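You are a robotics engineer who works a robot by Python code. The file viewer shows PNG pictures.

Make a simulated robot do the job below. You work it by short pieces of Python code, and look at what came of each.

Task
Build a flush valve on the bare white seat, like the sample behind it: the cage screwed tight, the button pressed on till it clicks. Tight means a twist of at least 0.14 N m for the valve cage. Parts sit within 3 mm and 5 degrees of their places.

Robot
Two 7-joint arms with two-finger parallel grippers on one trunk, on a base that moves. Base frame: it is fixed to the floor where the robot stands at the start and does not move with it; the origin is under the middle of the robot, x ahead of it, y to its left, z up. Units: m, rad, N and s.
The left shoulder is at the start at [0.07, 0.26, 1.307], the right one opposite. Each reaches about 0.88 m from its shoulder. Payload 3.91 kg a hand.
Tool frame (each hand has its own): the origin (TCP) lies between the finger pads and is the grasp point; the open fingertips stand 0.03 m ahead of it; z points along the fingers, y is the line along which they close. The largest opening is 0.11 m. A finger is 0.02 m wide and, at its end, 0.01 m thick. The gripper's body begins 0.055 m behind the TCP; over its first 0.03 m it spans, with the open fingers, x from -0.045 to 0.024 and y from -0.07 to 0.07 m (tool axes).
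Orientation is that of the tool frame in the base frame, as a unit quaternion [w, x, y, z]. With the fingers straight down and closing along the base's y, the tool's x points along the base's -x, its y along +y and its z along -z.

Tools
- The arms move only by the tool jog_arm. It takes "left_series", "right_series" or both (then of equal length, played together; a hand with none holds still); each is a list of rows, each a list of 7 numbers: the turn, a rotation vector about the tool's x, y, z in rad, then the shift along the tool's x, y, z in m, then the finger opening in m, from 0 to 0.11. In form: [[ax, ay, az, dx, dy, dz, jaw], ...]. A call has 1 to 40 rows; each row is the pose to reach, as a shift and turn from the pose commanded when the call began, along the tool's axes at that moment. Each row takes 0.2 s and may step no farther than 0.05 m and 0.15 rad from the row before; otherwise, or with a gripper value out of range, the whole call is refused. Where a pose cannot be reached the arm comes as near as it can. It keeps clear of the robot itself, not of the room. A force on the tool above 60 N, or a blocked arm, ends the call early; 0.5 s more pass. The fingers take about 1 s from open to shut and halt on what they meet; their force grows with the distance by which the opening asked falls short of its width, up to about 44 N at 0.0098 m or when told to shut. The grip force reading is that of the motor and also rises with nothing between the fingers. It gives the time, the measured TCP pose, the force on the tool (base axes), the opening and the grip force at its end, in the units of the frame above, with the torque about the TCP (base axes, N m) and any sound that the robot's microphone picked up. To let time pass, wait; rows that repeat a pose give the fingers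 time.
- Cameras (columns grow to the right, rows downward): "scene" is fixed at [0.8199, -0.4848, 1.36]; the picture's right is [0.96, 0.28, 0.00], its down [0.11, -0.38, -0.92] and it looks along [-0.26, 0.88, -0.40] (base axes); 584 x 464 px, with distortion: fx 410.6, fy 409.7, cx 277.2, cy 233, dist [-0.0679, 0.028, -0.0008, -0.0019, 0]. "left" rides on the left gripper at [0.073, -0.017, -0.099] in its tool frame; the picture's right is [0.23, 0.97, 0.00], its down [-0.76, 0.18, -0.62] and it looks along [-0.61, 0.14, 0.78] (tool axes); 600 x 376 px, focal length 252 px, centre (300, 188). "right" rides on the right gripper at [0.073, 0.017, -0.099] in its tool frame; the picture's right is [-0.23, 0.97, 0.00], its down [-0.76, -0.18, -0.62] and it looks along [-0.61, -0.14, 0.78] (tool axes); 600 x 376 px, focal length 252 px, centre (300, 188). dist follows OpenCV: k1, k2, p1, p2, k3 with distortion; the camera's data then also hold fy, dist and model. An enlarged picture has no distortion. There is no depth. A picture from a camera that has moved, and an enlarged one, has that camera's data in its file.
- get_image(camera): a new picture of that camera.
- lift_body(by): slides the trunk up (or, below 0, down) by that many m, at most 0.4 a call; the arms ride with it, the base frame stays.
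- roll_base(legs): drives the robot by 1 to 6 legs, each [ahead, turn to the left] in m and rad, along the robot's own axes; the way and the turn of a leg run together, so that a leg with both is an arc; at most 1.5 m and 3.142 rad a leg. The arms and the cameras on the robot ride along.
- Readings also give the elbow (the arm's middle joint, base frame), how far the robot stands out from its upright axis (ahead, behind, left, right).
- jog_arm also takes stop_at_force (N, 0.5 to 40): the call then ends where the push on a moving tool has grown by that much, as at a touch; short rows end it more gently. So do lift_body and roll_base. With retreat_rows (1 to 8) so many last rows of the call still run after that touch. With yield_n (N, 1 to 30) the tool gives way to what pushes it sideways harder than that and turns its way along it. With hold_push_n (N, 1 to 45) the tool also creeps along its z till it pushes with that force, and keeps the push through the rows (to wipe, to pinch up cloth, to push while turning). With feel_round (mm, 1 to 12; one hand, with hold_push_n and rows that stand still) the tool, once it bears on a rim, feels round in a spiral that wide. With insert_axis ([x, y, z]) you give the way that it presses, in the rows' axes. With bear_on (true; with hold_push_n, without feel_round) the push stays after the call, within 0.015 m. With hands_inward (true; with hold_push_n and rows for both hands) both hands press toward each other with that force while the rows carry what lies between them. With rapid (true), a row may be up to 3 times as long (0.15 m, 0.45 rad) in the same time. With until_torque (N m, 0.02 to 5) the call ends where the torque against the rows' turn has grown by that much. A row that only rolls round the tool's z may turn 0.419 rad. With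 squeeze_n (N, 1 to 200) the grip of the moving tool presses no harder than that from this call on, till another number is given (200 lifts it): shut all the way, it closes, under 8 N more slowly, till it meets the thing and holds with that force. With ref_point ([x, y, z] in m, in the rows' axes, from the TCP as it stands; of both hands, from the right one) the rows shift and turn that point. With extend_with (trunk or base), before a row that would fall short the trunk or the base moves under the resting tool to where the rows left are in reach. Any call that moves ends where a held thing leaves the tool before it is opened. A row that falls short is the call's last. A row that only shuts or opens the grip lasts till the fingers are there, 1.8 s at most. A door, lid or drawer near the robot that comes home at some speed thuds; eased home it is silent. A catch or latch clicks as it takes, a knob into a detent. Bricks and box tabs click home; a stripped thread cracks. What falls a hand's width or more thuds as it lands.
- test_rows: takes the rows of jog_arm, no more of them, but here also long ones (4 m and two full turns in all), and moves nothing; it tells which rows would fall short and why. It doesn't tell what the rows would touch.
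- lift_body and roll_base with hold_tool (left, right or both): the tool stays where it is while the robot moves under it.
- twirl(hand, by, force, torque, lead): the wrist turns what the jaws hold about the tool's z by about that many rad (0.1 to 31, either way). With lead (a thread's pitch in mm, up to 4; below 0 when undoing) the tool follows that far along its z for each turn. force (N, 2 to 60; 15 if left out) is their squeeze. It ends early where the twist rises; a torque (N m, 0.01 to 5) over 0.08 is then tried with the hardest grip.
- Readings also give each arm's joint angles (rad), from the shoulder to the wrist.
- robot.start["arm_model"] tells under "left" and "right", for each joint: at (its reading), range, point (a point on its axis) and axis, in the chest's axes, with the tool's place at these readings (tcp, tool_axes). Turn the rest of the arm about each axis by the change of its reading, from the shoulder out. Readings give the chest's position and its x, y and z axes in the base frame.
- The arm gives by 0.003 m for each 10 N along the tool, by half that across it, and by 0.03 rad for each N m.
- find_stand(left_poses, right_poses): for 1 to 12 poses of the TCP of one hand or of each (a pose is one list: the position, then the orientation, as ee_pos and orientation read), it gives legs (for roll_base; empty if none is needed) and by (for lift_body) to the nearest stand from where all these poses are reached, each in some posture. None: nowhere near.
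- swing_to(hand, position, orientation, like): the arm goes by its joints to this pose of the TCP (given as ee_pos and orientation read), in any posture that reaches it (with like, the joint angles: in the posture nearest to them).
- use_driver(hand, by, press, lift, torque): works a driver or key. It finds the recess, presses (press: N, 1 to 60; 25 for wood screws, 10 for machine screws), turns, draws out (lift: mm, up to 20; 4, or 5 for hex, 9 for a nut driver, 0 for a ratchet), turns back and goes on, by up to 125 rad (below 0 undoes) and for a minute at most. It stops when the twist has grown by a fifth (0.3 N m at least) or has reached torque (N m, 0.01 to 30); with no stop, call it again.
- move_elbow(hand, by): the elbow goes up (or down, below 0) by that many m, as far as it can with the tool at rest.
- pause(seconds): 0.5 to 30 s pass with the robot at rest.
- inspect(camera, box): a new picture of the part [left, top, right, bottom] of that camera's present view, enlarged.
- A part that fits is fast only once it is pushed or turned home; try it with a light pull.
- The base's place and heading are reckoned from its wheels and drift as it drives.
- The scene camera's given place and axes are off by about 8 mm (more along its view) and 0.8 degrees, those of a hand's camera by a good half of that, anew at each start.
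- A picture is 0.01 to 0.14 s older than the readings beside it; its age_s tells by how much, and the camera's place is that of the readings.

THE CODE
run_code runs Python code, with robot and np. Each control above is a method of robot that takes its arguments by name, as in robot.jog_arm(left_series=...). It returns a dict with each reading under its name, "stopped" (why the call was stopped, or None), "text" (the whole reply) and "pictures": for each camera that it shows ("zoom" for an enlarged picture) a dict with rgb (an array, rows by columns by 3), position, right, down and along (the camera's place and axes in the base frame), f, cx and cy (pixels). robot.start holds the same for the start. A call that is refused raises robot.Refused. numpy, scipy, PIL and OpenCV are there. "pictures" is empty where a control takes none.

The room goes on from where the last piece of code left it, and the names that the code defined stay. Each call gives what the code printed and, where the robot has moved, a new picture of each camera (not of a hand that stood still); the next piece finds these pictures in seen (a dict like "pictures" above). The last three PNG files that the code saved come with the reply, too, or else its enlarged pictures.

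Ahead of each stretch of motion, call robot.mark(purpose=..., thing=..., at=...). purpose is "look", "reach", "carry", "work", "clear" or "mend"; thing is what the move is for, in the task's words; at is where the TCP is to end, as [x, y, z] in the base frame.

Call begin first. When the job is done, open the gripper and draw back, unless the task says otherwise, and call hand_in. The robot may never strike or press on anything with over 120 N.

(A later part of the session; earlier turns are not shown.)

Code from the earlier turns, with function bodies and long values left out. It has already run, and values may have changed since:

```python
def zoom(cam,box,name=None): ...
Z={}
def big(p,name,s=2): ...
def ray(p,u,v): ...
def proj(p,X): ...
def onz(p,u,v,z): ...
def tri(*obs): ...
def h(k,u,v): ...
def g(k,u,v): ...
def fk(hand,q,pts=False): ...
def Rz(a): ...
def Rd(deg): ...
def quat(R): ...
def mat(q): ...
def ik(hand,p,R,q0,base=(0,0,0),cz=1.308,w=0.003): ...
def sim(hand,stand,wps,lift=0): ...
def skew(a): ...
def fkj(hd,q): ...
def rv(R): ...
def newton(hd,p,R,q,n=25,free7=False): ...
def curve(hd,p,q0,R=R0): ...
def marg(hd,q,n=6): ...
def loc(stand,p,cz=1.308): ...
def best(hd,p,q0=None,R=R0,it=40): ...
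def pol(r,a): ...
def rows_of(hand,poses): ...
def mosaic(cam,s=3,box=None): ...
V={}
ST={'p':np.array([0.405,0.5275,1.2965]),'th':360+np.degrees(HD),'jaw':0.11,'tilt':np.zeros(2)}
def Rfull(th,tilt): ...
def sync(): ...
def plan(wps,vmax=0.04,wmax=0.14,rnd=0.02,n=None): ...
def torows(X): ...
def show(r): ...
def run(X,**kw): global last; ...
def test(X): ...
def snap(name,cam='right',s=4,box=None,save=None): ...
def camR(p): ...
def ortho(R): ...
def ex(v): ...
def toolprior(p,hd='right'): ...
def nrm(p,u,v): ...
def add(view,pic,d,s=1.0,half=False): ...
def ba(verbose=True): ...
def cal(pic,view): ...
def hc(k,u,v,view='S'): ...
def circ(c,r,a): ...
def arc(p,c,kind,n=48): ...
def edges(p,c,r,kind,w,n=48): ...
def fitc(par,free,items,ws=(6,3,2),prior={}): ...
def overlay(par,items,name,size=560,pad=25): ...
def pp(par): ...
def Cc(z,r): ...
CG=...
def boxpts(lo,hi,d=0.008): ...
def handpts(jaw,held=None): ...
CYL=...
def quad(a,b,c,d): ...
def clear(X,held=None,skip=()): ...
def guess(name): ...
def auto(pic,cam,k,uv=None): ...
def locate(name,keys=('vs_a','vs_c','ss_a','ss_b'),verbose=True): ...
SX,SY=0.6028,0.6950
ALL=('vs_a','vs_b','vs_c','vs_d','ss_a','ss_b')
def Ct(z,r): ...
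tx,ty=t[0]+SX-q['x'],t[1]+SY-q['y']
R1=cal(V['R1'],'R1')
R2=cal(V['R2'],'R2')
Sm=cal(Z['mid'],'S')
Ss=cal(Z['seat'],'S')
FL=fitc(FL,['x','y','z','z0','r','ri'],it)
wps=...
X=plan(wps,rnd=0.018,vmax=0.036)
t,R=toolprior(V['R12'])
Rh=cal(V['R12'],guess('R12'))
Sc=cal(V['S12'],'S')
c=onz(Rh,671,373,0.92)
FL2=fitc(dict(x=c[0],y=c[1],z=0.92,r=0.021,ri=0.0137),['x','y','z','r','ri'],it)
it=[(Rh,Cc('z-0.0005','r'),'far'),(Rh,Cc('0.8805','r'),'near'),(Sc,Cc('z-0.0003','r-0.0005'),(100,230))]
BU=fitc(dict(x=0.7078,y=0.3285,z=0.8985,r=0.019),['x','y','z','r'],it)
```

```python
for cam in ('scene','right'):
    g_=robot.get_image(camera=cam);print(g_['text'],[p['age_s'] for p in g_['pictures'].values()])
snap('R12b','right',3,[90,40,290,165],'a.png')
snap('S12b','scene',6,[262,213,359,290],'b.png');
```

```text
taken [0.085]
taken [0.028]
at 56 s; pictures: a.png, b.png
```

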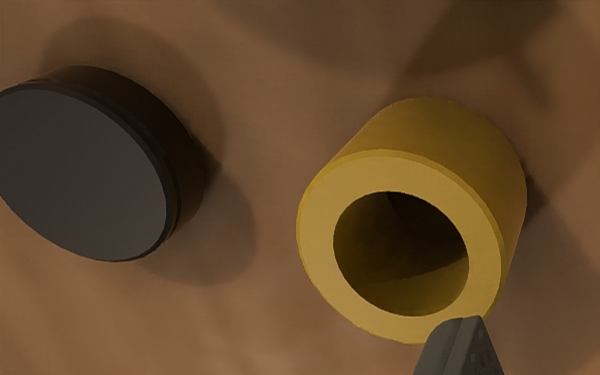

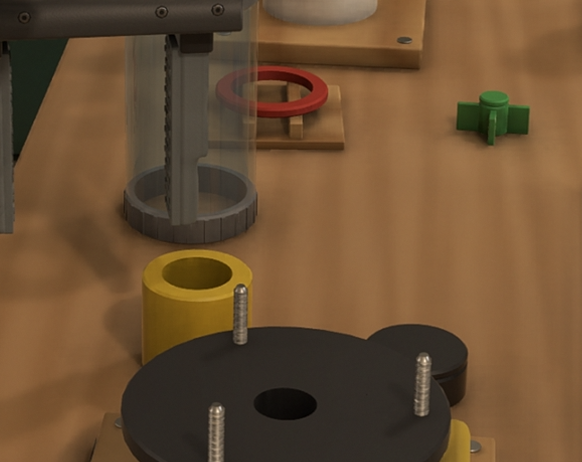

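```python
last=robot.pause(seconds=1.0);show(last)
snap('R13','right',3,[0,0,450,250],'a.png')
snap('S13','scene',6,[262,150,359,290],'b.png');
t,R=toolprior(V['R13']);Rh=cal(V['R13'],guess('R13'));Sc=cal(V['S13'],'S')
```

```text
t 57.2 stopped: None | pos [0.579, 0.3286, 0.9684] cmd [0.5806 0.3275 0.97  ] zaxis [ 0.    -0.003 -1.   ] yaw 110.0 
  F [-0.2, 0.0, -0.1] T [0.0, 0.01, 0.01] open 0.0595 grip 0.0 q [1.367, 0.667, -2.185, 2.272, -1.063, -0.585, 1.904] elbow [0.7647, 0.2205, 1.3354] cz 1.4164
  * left_mean force : [-0.12, 0.23, -0.14]
  * right_mean force : [0.29, 0.3, -0.35]
at 57 s; pictures: scene, a.png, b.png
```

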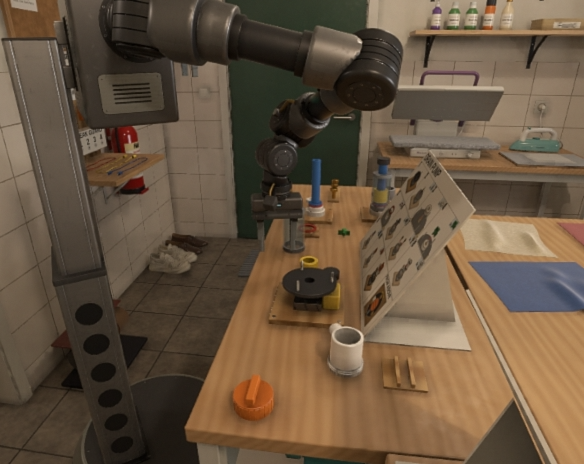

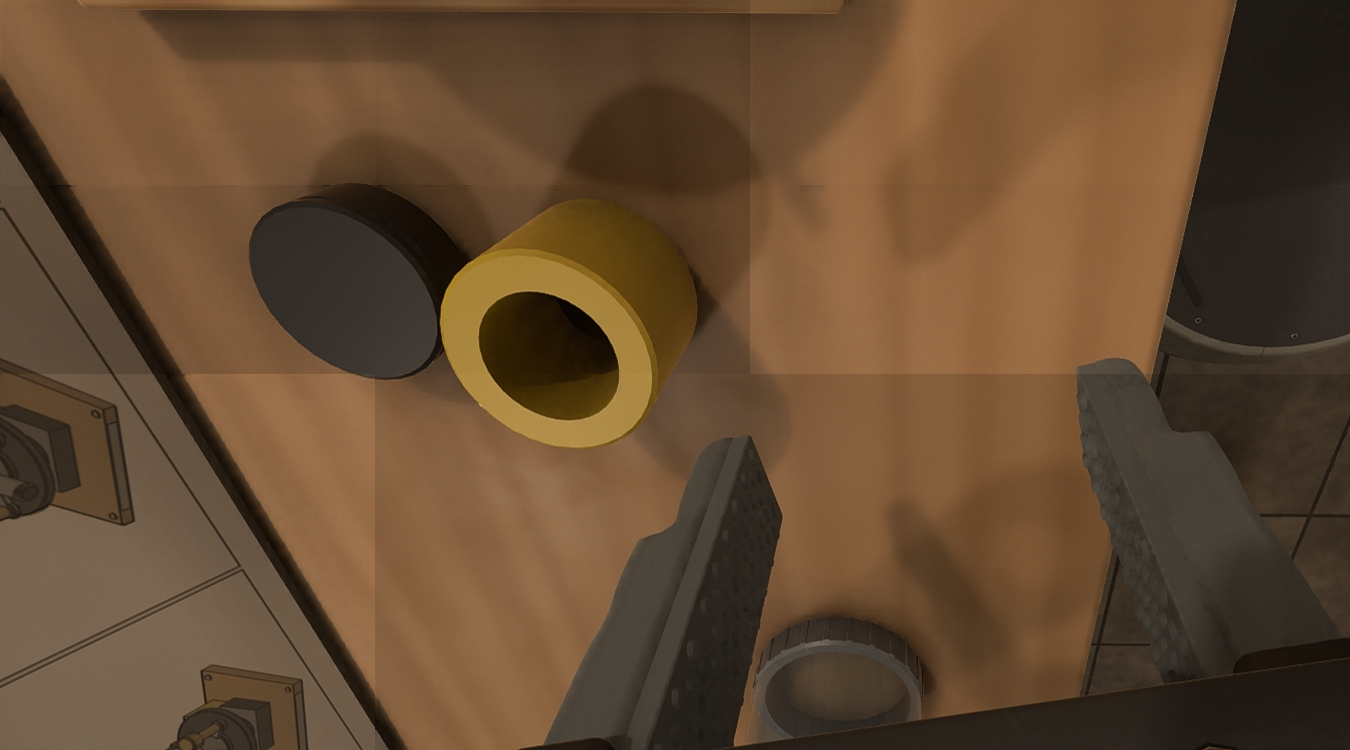

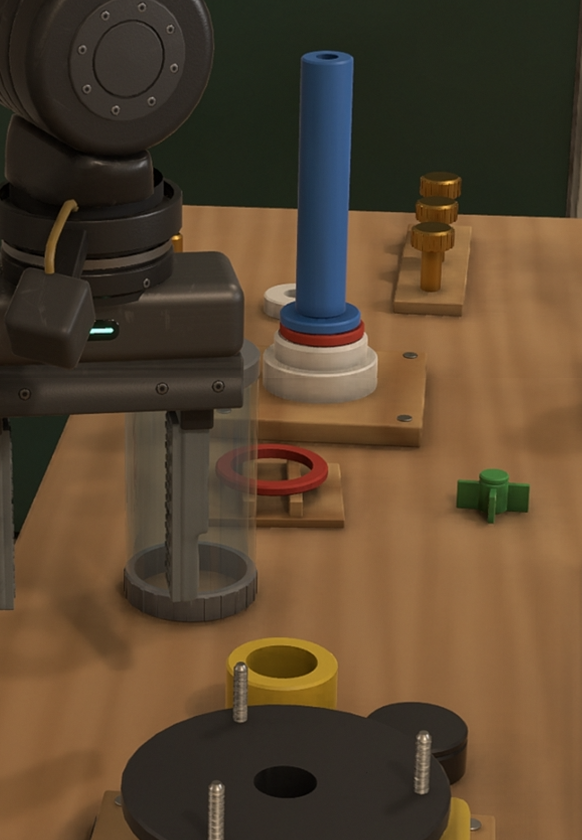

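```python
c=onz(Rh,549,355,0.92);print(c,onz(Sc,282,661,0.92))
it=[(Rh,Cc('z','ri'),'all'),(Rh,Cc('z-0.001','r'),(105,255)),(Rh,Cc('0.8808','r'),'near'),(Sc,Cc('z','ri'),'all'),(Sc,Cc('z-0.0005','r'),'far')]
FL2=fitc(dict(x=c[0],y=c[1],z=0.92,r=0.021,ri=0.0137),['x','y','z','r','ri'],it);pp(FL2);overlay(FL2,it,'a.png')
print(t,R[:,2],ST['p'])
CYL['float']=(FL2['x'],FL2['y'],0.0215,0.92)
ST['p']=t.copy()
X=plan([(FL2['x'],FL2['y'],0.968,110,0.06),(FL2['x'],FL2['y'],0.9407,110,0.06)],vmax=0.02,rnd=0.007);clear(X);test(X)
```

```text
[0.6545 0.327  0.92  ] [0.6556 0.3271 0.92  ]
{'x': 0.6549, 'y': 0.3282, 'z': 0.9192, 'r': 0.0215, 'ri': 0.0138, '_mad': 0.2349}
[0.5789 0.3283 0.9684] [ 0.0004 -0.0031 -1.    ] [0.5806 0.3275 0.97  ]
clear {'float': (0.008, 6), 'button': (0.011, 7), 'table': (0.031, 7), 'pumpboard': (0.044, 7)} of 8
8 every row is in reach
at 57 s; pictures: scene, a.png
```

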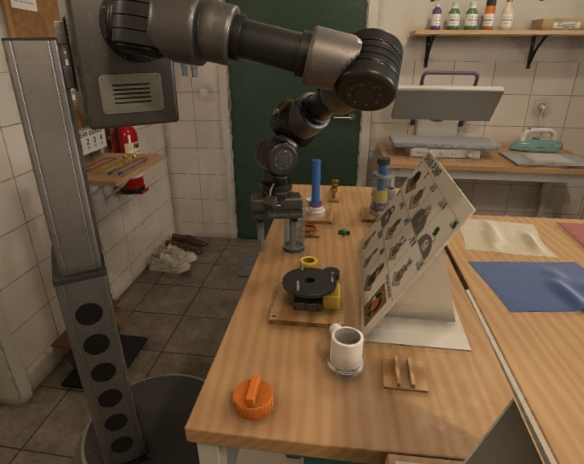

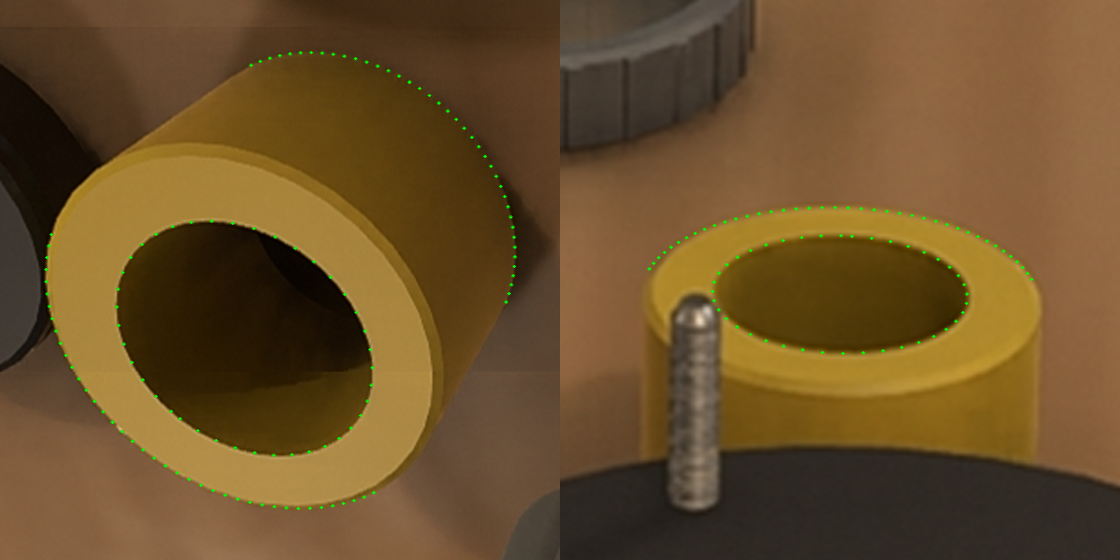

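```python
robot.mark(purpose='reach',thing='yellow float of the flush valve',at=[FL2['x'],FL2['y'],0.9402])
X=plan([(FL2['x'],FL2['y'],0.968,110,0.06),(FL2['x'],FL2['y'],0.9402,110,0.06)],vmax=0.016,rnd=0.007)
r=run(X)
snap('R14','right',4,[230,95,380,189],'a.png')
t,R=toolprior(V['R14']);Rh=cal(V['R14'],guess('R14'))
it=[(Rh,Cc('z','0.01375'),'all'),(Rh,Cc('z-0.001','0.0215'),(120,240))]
q=fitc(FL2,['x','y','z'],it,(14,6,3,2));pp(q);d=R.T@([q['x'],q['y'],q['z']]-t);print(d)
if not r['stopped'] and np.abs(d[:2]).max()<0.003 and q['_mad']<0.5 and d[2]<0.0235:
    r=run([[*ST['p'],ST['th'],0.0]],squeeze_n=18)
```

```text
t 59.5 stopped: None | pos [0.6561, 0.3267, 0.9413] cmd [0.6549 0.3282 0.9402] zaxis [ 0.002 -0.001 -1.   ] yaw 110.0 
  F [0.7, 0.4, -0.5] T [0.01, 0.0, 0.04] open 0.0595 grip 0.1 q [1.363, 0.803, -2.175, 2.03, -0.929, -0.443, 1.527] elbow [0.7733, 0.1689, 1.342] cz 1.4161
  * right joints allow a turn about the tool's z of : [1.396, -4.538]
{'x': 0.655, 'y': 0.3272, 'z': 0.9199, 'r': 0.0215, 'ri': 0.0138, '_mad': 0.3121}
[-0.0008  0.0001  0.0214]
t 61.0 stopped: None | pos [0.6563, 0.3272, 0.9415] cmd [0.6549 0.3282 0.9402] zaxis [ 0.    -0.003 -1.   ] yaw 110.0 
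  F [0.1, 0.7, -0.7] T [-0.01, 0.01, 0.01] open 0.0409 grip 16.5 q [1.363, 0.803, -2.173, 2.03, -0.929, -0.442, 1.527] elbow [0.7733, 0.1689, 1.342] cz 1.4161
  * left_mean force : [-0.06, 0.03, 0.05]
  * right_mean force : [0.01, -0.2, 0.01]
  * right joints allow a turn about the tool's z of : [1.396, -4.538]
at 61 s; pictures: scene, right, a.png
```

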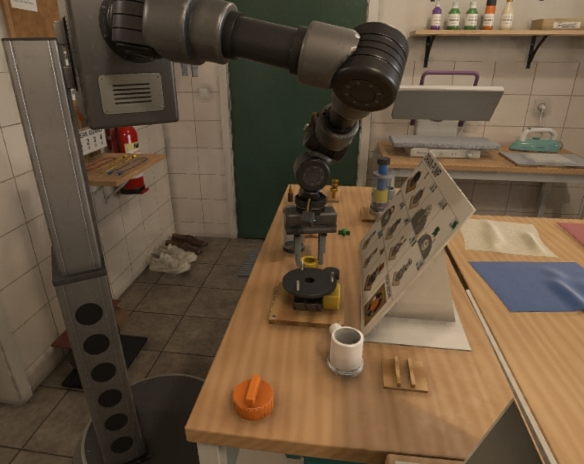

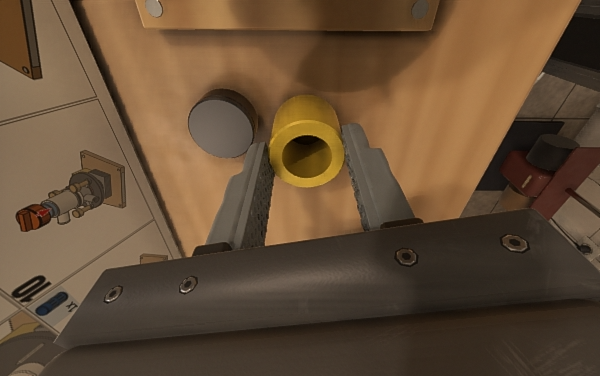

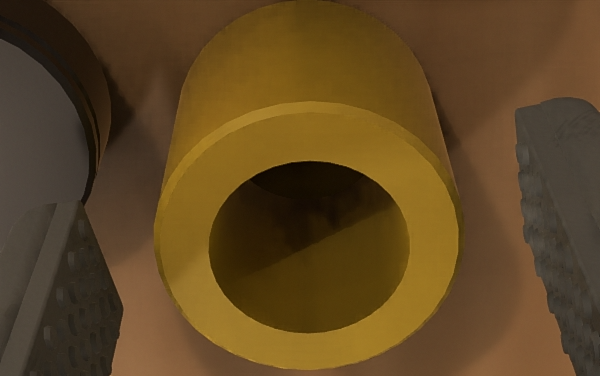

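```python
robot.mark(purpose='carry',thing='yellow float onto the blue tube',at=[SX,SY,1.015])
ST['p']=toolprior(V['R14'])[0].copy()
X=plan([(0.656,0.328,1.0,110,0),(0.665,0.45,1.10,110,0),(0.625,0.62,1.16,110,0),(SX,SY-0.001,1.16,110,0),(SX,SY-0.001,1.138,110,0)],vmax=0.035,rnd=0.016)
Xc=X.copy();Xc[:,4]=0.042;clear(Xc,held=[(0.021,0.021,0.061)],skip=('float',))
def go(X,**kw):
    tr=robot.test_rows(right_series=torows(X))['text']
    if tr!='every row is in reach': raise Exception(tr)
    return run(X,**kw)
r=go(X)
snap('R15','right',3,[0,0,400,250],'a.png')
snap('S15','scene',6,[270,110,367,227],'b.png')
t,R=locate('R15',ALL)
Rh=cal(V['R15'],'R15');Sc=cal(V['S15'],'S')
```

```text
clear {'table': (0.007, 0), 'pump': (0.046, 0), 'pumpboard': (0.029, 0), 'button': (0.012, 0), 'cage': (0.037, 5), 'tube': (0.013, 16)} of 17
t 64.8 stopped: None | pos [0.6025, 0.6947, 1.1387] cmd [0.6028 0.694  1.138 ] zaxis [ 0.004  0.002 -1.   ] yaw 110.0 
  F [0.4, -0.6, -0.5] T [0.02, -0.02, 0.02] open 0.0409 grip 16.5 q [1.735, -0.07, -1.97, 1.206, -1.237, 0.293, 1.696] elbow [0.63, 0.4627, 1.4682] cz 1.4168
  * right joints allow a turn about the tool's z of : [1.396, -5.061]
tool [0.6025 0.6945 1.1382] z [ 0.0036  0.0017 -1.    ] prior [0.6028 0.6941 1.1384] res [-0.1 -0.2  0.2  0.3 -0.2  0.2  0.2 -0.3  0.1  0.3  0.  -0.2] mad [0.44, 0.49, 0.51, 0.25, 0.27, 0.03]
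at 65 s; pictures: scene, right, a.png, b.png
```

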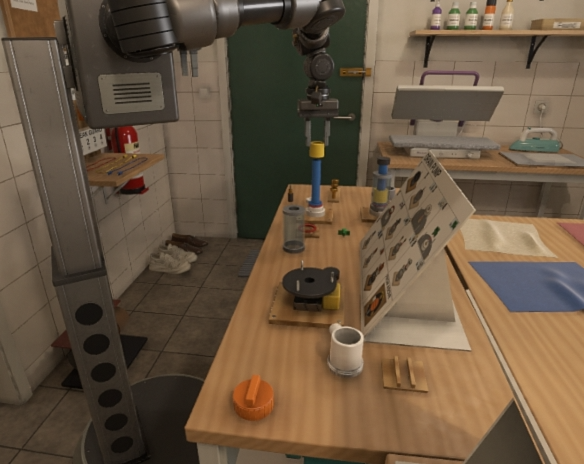

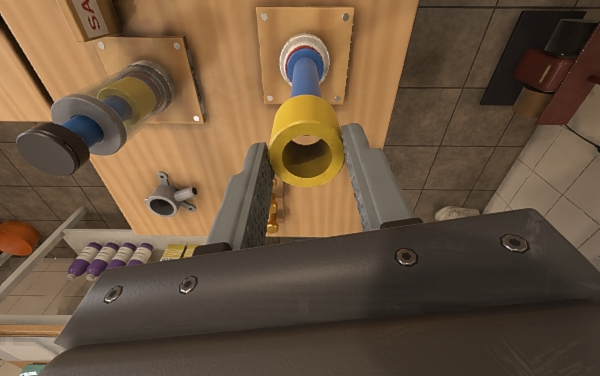

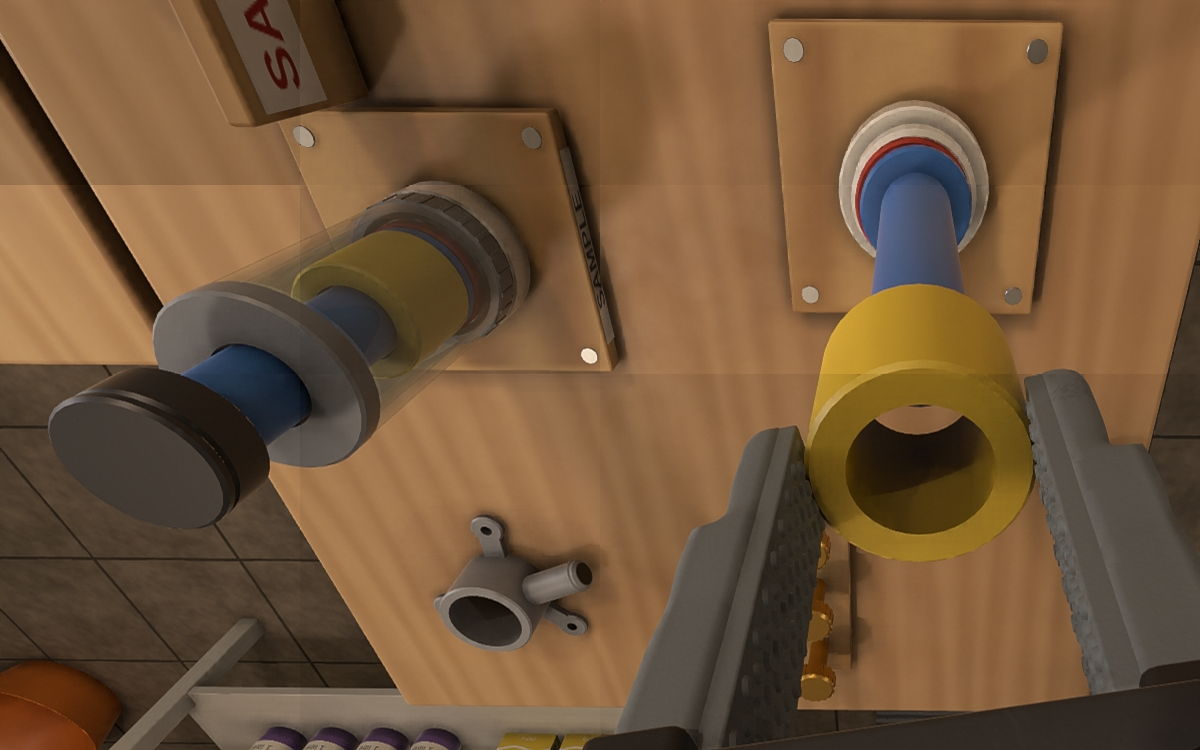

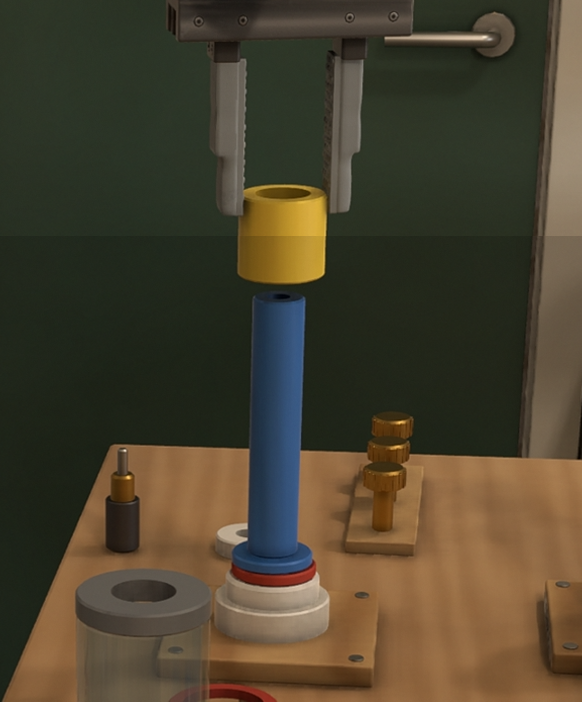

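```python
it=[(Rh,Ct('z','ri'),'all'),(Rh,Ct('z-0.0006','r'),(120,240)),(Sc,Ct('z','ri'),'all'),(Sc,Ct('z','r-0.001'),(130,230)),(Rh,Cc('z-0.0392','r'),'near'),(Sc,Cc('z-0.0394','r'),'near'),(Rh,Cc('z-0.04','ri'),(140,220))]
q=fitc(dict(x=t[0],y=t[1],xt=t[0],yt=t[1],z=t[2]-0.0214,r=0.021,ri=0.0137),['x','y','xt','yt','z','r','ri'],it,(6,3,2));pp(q);overlay(q,it,'a.png',700)
print('in tool',R.T@([q['x'],q['y'],q['z']-0.04]-t),R.T@([q['xt'],q['yt'],q['z']]-t))
S13=cal(V['S13'],'S')
it=[(S13,Cc('z','0.00565'),'all'),(S13,Cc('z','0.012'),(110,250))]
for p in (Rh,S13): it+=[(p,Cc('z-0.134','0.013'),'near'),(p,Cc('z-0.1394','0.021'),'near'),(p,Cc('z-0.135','0.021'),(-115,-95)),(p,Cc('z-0.135','0.021'),(95,115))]
TS=fitc(dict(x=SX,y=SY,z=1.066),['x','y','z'],it,(4,3,2));pp(TS);overlay(TS,it,'b.png',700)
```

```text
{'x': 0.6027, 'y': 0.6952, 'xt': 0.6025, 'yt': 0.6947, 'z': 1.1174, 'r': 0.0214, 'ri': 0.0138, '_mad': 0.2815}
in tool [-0.0005 -0.0002  0.0608] [-0.0001 -0.      0.0208]
{'x': 0.6022, 'y': 0.6957, 'z': 1.0659, '_mad': 0.2755}
at 65 s; pictures: a.png, b.png
```

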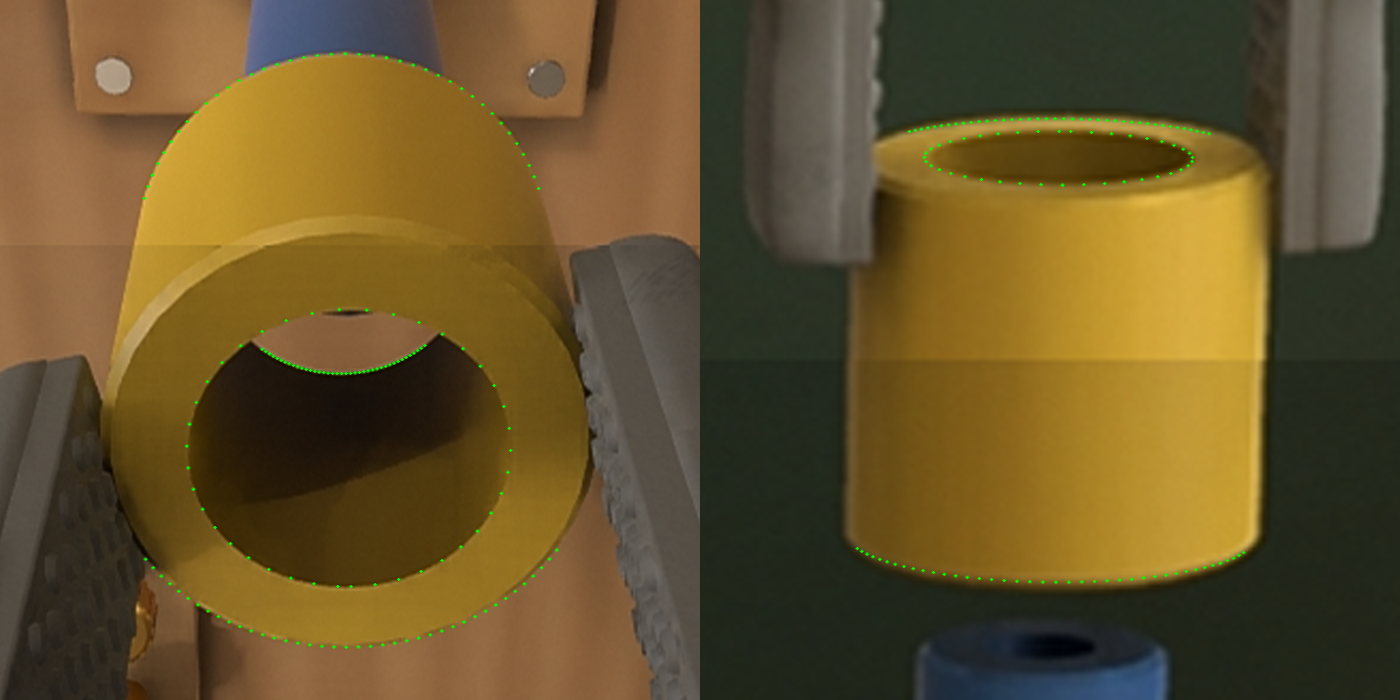

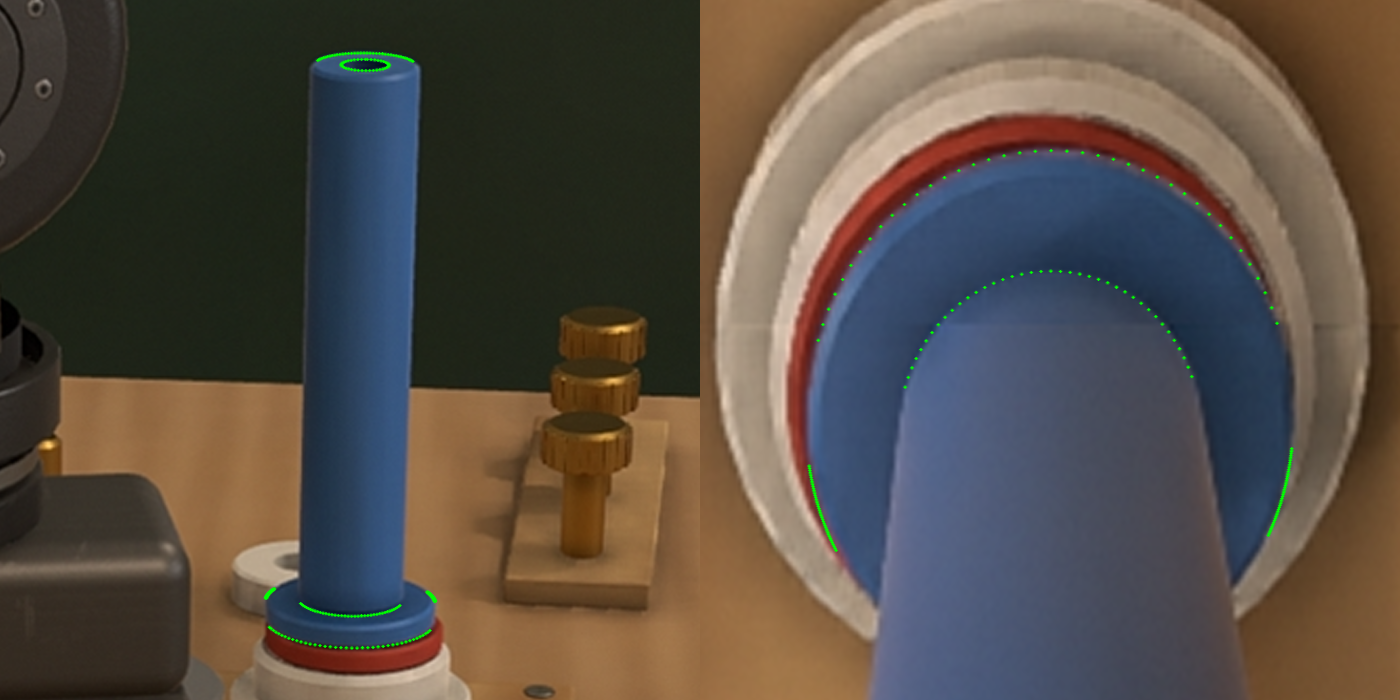

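```python
ST['p']=t.copy()
tx,ty=t[0]-0.0003,t[1]+0.0002
X=plan([(tx,ty,t[2]-0.006,110,0),(tx,ty,1.0145,110,0)],vmax=0.005,rnd=0.001)
r=go(X,stop_at_force=6)
snap('S16','scene',6,[270,120,367,227],'b.png')
snap('L16','left',6,[0,55,100,118],'c.png');
```

```text
t 70.6 stopped: None | pos [0.602, 0.6948, 1.0142] cmd [0.6022 0.6947 1.0145] zaxis [ 0.004  0.002 -1.   ] yaw 110.0 
  F [-1.1, 0.3, 0.0] T [-0.02, 0.0, 0.02] open 0.0409 grip 17.3 q [1.52, -0.126, -2.096, 1.04, -1.087, 0.204, 1.634] elbow [0.6212, 0.4791, 1.3787] cz 1.4147
  * right joints allow a turn about the tool's z of : [1.571, -4.887]
at 71 s; pictures: scene, right, b.png, c.png
```

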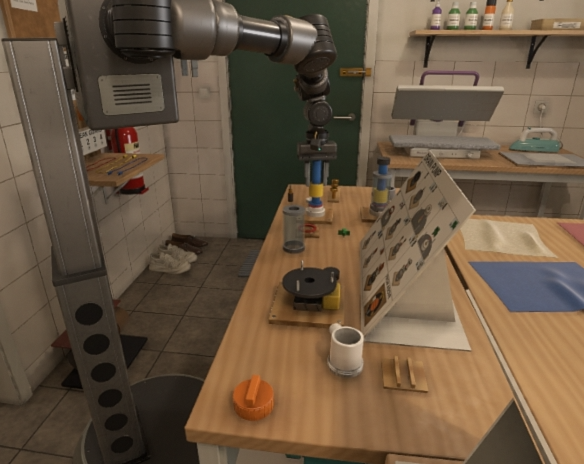

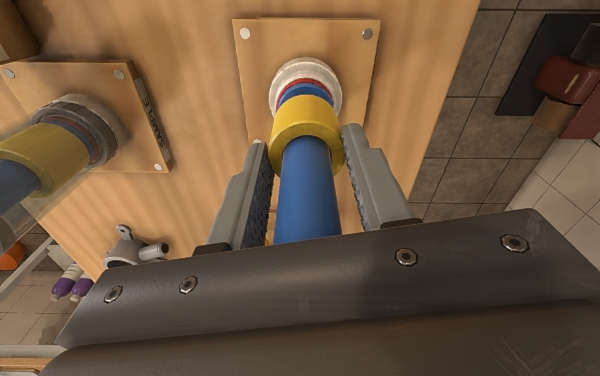

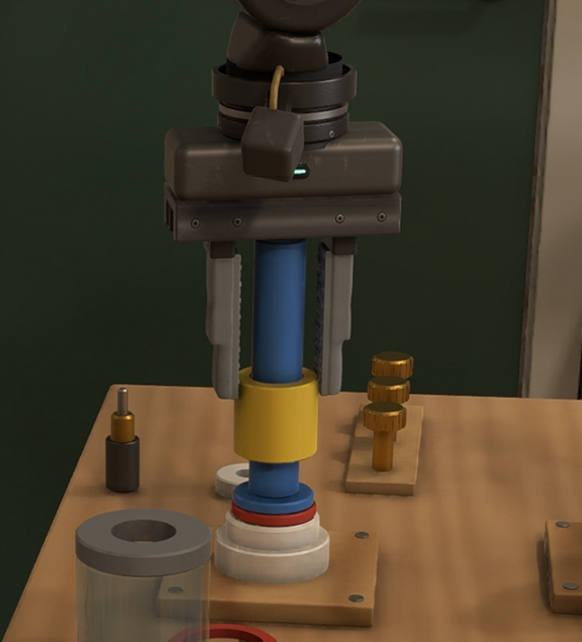

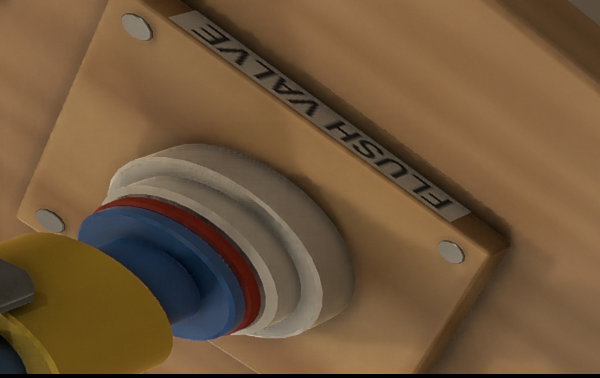

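```python
robot.mark(purpose='clear',thing='yellow float on the tube',at=[float(tx),float(ty),1.12])
r=run([[*ST['p'],110,0.052]])
it=[]
for p in (R1,R2,Ss): it+=[(p,Cc('z','ri'),'all'),(p,Cc('z-0.0005','r'),'far'),(p,Cc('z2','r'),'near')]
CG=fitc(CG,['x','y','z','z2','r','ri'],it,(4,3,2));pp(CG)
CYL['float']=(SX,SY,0.0215,0.972)
wps=[(tx,ty,1.125,125,0.07),(0.593,0.53,1.10,190,0.08),(CG['x'],CG['y'],1.07,220,0.08),(CG['x'],CG['y'],1.035,225,0.08)]
X=plan(wps,rnd=0.018,vmax=0.036);clear(X)
robot.mark(purpose='reach',thing='valve cage',at=[CG['x'],CG['y'],0.996])
r=go(X)
snap('R17','right',3,[150,0,450,250],'a.png')
snap('S17','scene',6,[262,140,359,270],'b.png')
snap('L17','left',6,[0,55,100,118],'c.png');
```

```text
t 71.4 stopped: None | pos [0.602, 0.6949, 1.0141] cmd [0.6022 0.6947 1.0145] zaxis [ 0.004  0.002 -1.   ] yaw 110.0 
  F [0.5, 0.1, 0.1] T [-0.02, 0.02, 0.0] open 0.0521 grip 0.0 q [1.518, -0.126, -2.096, 1.038, -1.087, 0.204, 1.634] elbow [0.6212, 0.4791, 1.3787] cz 1.4148
  * left_mean force : [-0.22, 0.13, 0.02]
  * right_mean force : [0.26, 0.05, -0.2]
  * right joints allow a turn about the tool's z of : [1.571, -4.887]
{'x': 0.589, 'y': 0.4561, 'z': 0.9951, 'z2': 0.9852, 'z1': 0.8939, 'r': 0.0289, 'ri': 0.0139, 'rb': 0.0286, 'rbi': 0.0249, '_mad': 0.4708}
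clear {'tube': (0.01, 0), 'float': (0.02, 0), 'pin': (0.024, 0), 'cage': (0.014, 18)} of 19
t 75.7 stopped: None | pos [0.5899, 0.4566, 1.0349] cmd [0.589  0.4561 1.035 ] zaxis [-0.001  0.002 -1.   ] yaw 225.0 
  F [-0.2, 0.3, 1.1] T [-0.01, 0.0, 0.0] open 0.0803 grip 0.1 q [1.662, 0.37, -2.213, 2.108, -0.99, -0.222, 0.038] elbow [0.7438, 0.334, 1.4321] cz 1.4169
  * right joints allow a turn about the tool's z of : [2.967, -2.967]
at 76 s; pictures: scene, right, a.png, b.png, c.png
```

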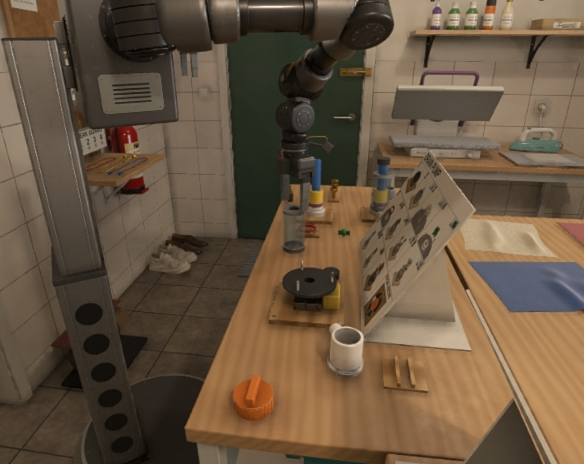

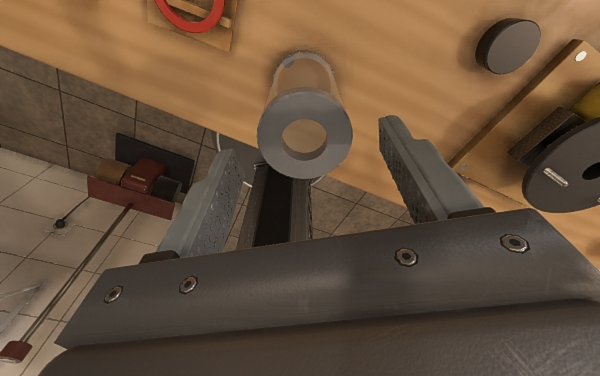

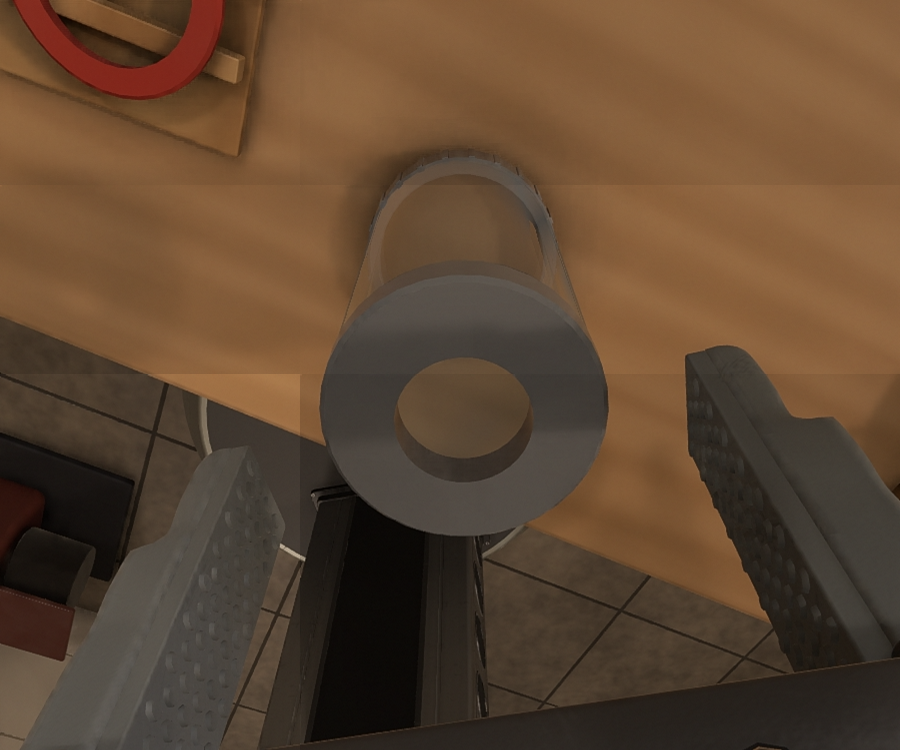

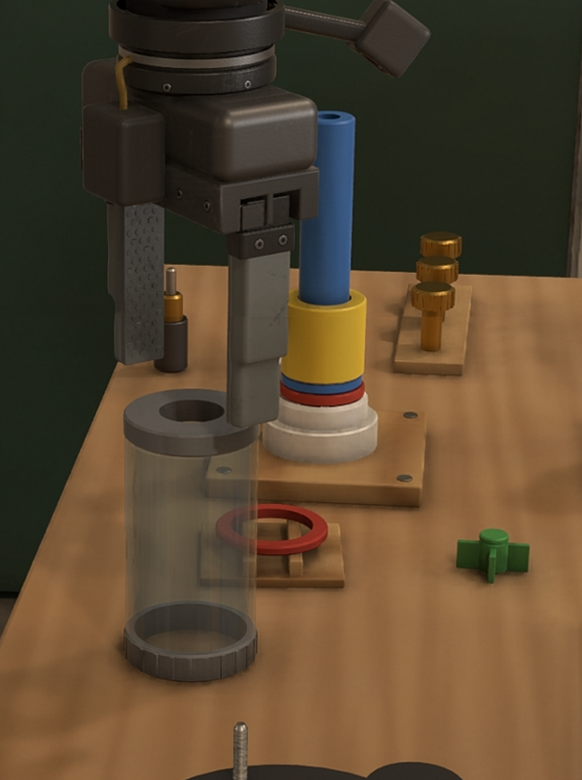

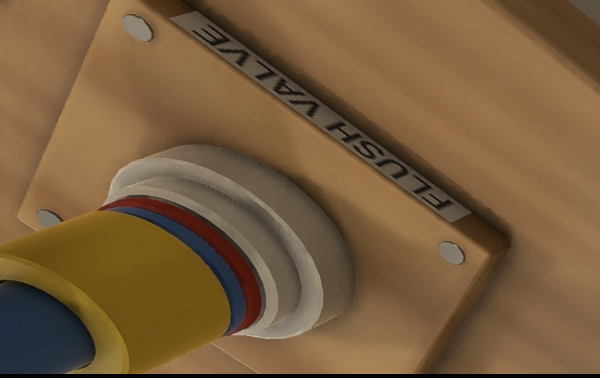

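```python
t,R=toolprior(V['R17']);Rh=cal(V['R17'],guess('R17'));Sc=cal(V['S17'],'S')
it=[(Rh,Cc('z','ri'),'all'),(Rh,Cc('z-0.0005','r-0.0002'),(110,250)),(Rh,Cc('z-0.010','r'),(-50,50)),(Rh,Cc('z-0.1012','rbi'),(-80,80))]
q=fitc(dict(x=CG['x'],y=CG['y'],z=0.995,r=0.029,ri=0.0138,rbi=0.025),['x','y','r','ri','rbi'],it,(6,3,2));pp(q);overlay(q,it,'a.png',700)
print(t,R[:,2],R.T@([q['x'],q['y'],q['z']]-t))
it=[(Sc,Cc('z','0.0138'),'all'),(Sc,Cc('z-0.01','0.029'),(-70,20)),(Sc,Cc('z-0.1012','0.025'),'all')]
pp(fitc(dict(x=CG['x'],y=CG['y'],z=0.995),['x','y'],it))
```

```text
{'x': 0.59, 'y': 0.4568, 'z': 0.995, 'r': 0.029, 'ri': 0.014, 'rbi': 0.0252, '_mad': 0.2371}
[0.5908 0.4559 1.0349] [-0.0007  0.0026 -1.    ] [-0.0001 -0.0011  0.0399]
{'x': 0.5893, 'y': 0.4563, 'z': 0.995, '_mad': 0.488}
at 76 s; pictures: a.png
```

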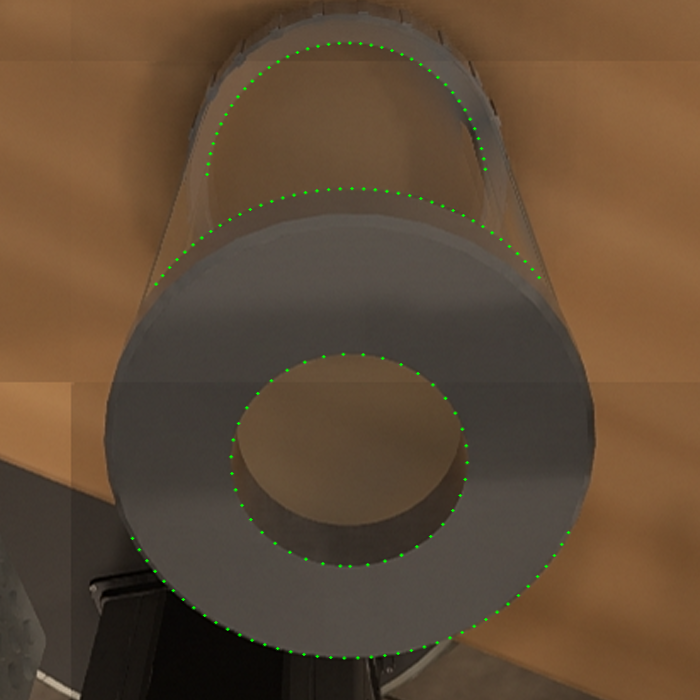

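```python
ST['p']=t+[CG['x']-q['x'],CG['y']-q['y'],0]
X=plan([(CG['x'],CG['y'],0.995,225,0.072)],vmax=0.016)
r=run(X)
snap('R18','right',3,[205,110,405,235])
t,R=toolprior(V['R18']);Rh=cal(V['R18'],guess('R18'))
it=[(Rh,Cc('z','0.014'),'all'),(Rh,Cc('z-0.010','0.029'),(-50,50))]
q=fitc(dict(x=t[0],y=t[1],z=t[2]),['x','y','z'],it,(12,6,3,2));pp(q);d=R.T@([q['x'],q['y'],q['z']]-t);print(d);overlay(q,it,'c.png')
assert not r['stopped'] and np.abs(d[:2]).max()<0.0025 and q['_mad']<0.6
r=run([[*ST['p'],ST['th'],0.0]],squeeze_n=16)
assert 0.054<r['right_opening']<0.061
robot.mark(purpose='carry',thing='valve cage over the tube onto the seat',at=[SX,SY,1.03])
X=plan([(CG['x'],CG['y'],1.05,232,0),(0.594,0.53,1.17,275,0),(0.60,0.62,1.215,315,0),(SX,SY-0.0005,1.212,335,0),(SX,SY-0.0005,1.19,340,0)],vmax=0.035,rnd=0.014)
Xc=X.copy();Xc[:,4]=0.058;clear(Xc,held=[(0.03,0.0,0.115)],skip=('cage',))
r=go(X)
snap('R19','right',3,[150,0,450,250],'a.png')
snap('S19','scene',6,[270,100,367,227],'b.png');
```

```text
t 77.1 stopped: None | pos [0.5889, 0.4594, 0.996] cmd [0.589  0.4561 0.995 ] zaxis [-0.002 -0.001 -1.   ] yaw 225.0 
  F [1.0, 0.3, -0.9] T [0.05, -0.03, 0.0] open 0.073 grip 0.1 q [1.536, 0.379, -2.178, 2.021, -1.011, -0.284, -0.037] elbow [0.7438, 0.3318, 1.3873] cz 1.418
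  * right joints allow a turn about the tool's z of : [2.967, -2.967]
{'x': 0.5892, 'y': 0.4582, 'z': 0.9946, '_mad': 0.4699}
[-0.0003 -0.0001  0.0012]
t 78.6 stopped: None | pos [0.5887, 0.4593, 0.9955] cmd [0.589  0.4561 0.995 ] zaxis [-0.003  0.001 -1.   ] yaw 225.0 
  F [0.5, -1.4, 0.7] T [-0.01, 0.0, 0.01] open 0.0571 grip 13.0 q [1.536, 0.379, -2.178, 2.023, -1.011, -0.284, -0.035] elbow [0.7435, 0.3308, 1.3879] cz 1.4179
  * left_mean force : [-0.14, -0.05, 0.05]
  * right_mean force : [0.07, 0.03, 0.29]
  * right joints allow a turn about the tool's z of : [2.967, -2.967]
clear {'table': (0.007, 0), 'tube': (0.019, 17)} of 18
t 82.7 stopped: None | pos [0.6029, 0.6951, 1.1916] cmd [0.6028 0.6945 1.19  ] zaxis [-0.001  0.004 -1.   ] yaw 339.7 
  F [-0.2, -0.1, -1.7] T [-0.01, -0.01, -0.01] open 0.0571 grip 13.5 q [1.962, -0.112, -2.211, 1.316, -0.984, 0.538, -2.145] elbow [0.6122, 0.4607, 1.5409] cz 1.4169
  * right joints allow a turn about the tool's z of : [5.411, -1.047]
at 83 s; pictures: scene, right, c.png, a.png, b.png
```

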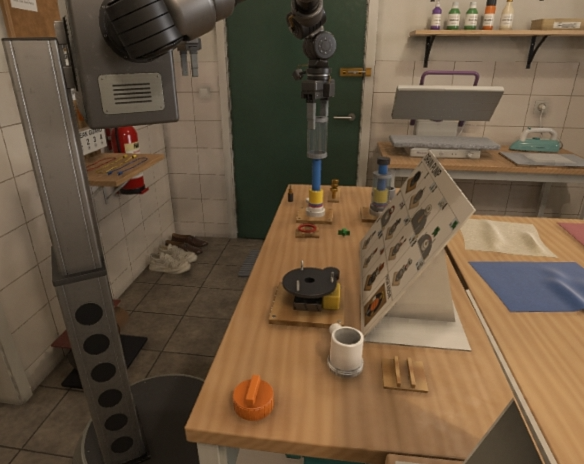

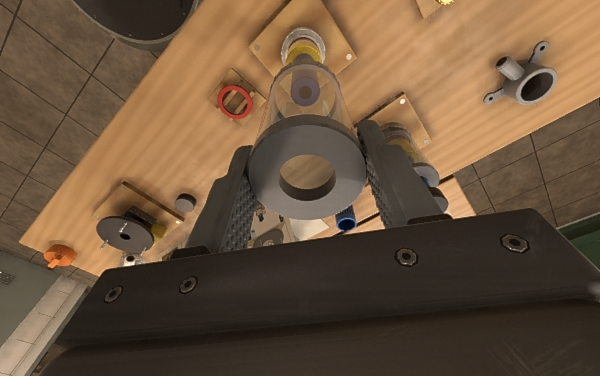

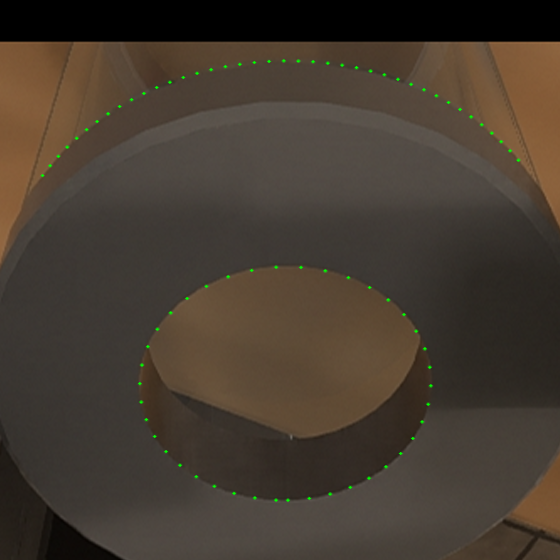

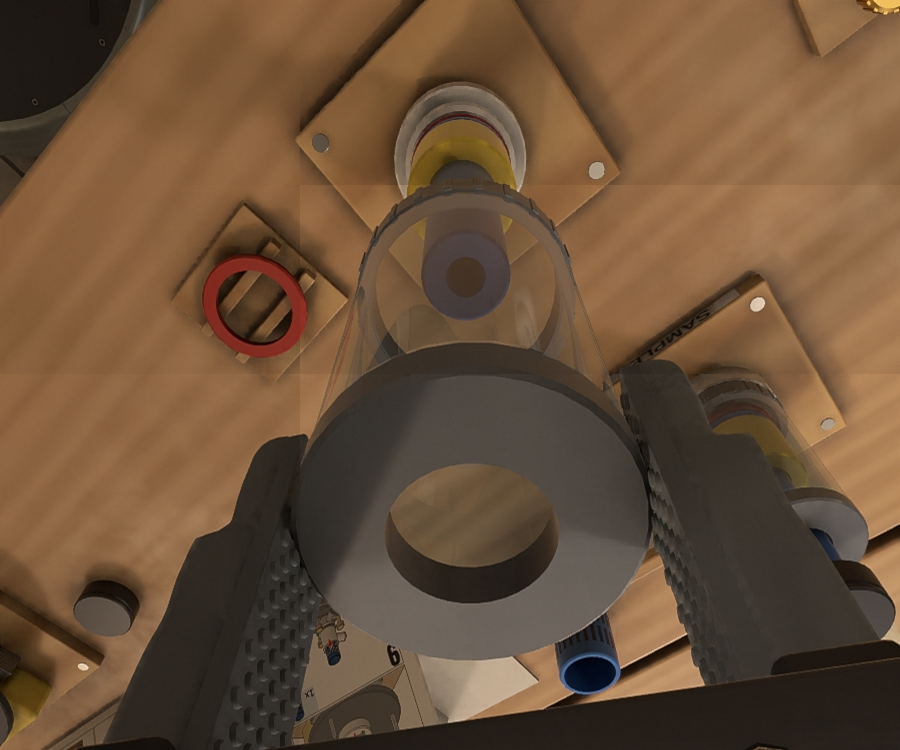

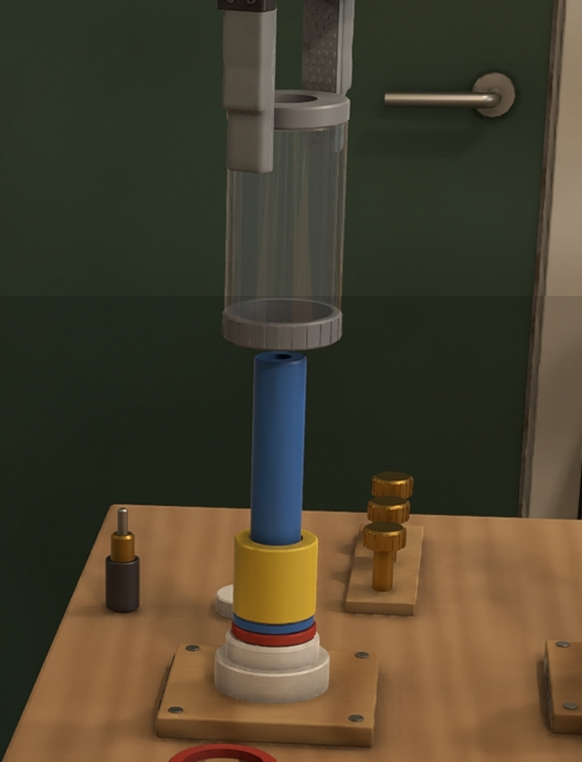

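```python
t,R=locate('R19',('vs_a','vs_d','ss_b','ps_c'))
Rh=cal(V['R19'],'R19');Sc=cal(V['S19'],'S')
it=[(Rh,Ct('z','0.014'),'all'),(Rh,Ct('z-0.0005','0.0288'),(120,240)),(Rh,Ct('z-0.010','0.029'),(-50,50)),(Rh,Cc('z-0.1012','0.0252'),(-130,130)),(Sc,Ct('z','0.014'),(0,180)),(Sc,Ct('z-0.01','0.029'),(0,70)),(Sc,Cc('z-0.1012','0.0252'),'all'),(Sc,Cc('z-0.1146','0.0295'),'near')]
q=fitc(dict(x=t[0],y=t[1],xt=t[0],yt=t[1],z=t[2]-0.001),['x','y','xt','yt','z'],it,(6,3,2));pp(q);overlay(q,it,'a.png',700)
cb,ct=R.T@([q['x'],q['y'],q['z']-0.105]-t),R.T@([q['xt'],q['yt'],q['z']]-t);print('in tool',cb,ct)
it=[(Rh,Cc('z','0.00565'),'all'),(Rh,Cc('z-0.001','0.013'),(100,260)),(Sc,Cc('z','0.00565'),'all'),(Sc,Cc('z','0.012'),(110,250))]
TS=fitc(dict(x=SX,y=SY,z=1.066),['x','y','z'],it,(4,3,2));pp(TS);overlay(TS,it,'b.png',500)
```

```text
tool [0.6038 0.6944 1.1913] z [-0.0004  0.0039 -1.    ] prior [0.6033 0.6946 1.1917] res [ 0.6 -0.4 -0.5  0.2 -0.1  0.3  0.2  0.1] mad [0.59, 0.25, 0.23, 0.02]
{'x': 0.6032, 'y': 0.6947, 'xt': 0.6034, 'yt': 0.6945, 'z': 1.1911, '_mad': 0.394}
in tool [ 0.0004 -0.0003  0.1052] [ 0.0004 -0.0001  0.0002]
{'x': 0.6029, 'y': 0.6957, 'z': 1.066, '_mad': 0.1693}
at 83 s; pictures: a.png, b.png
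```

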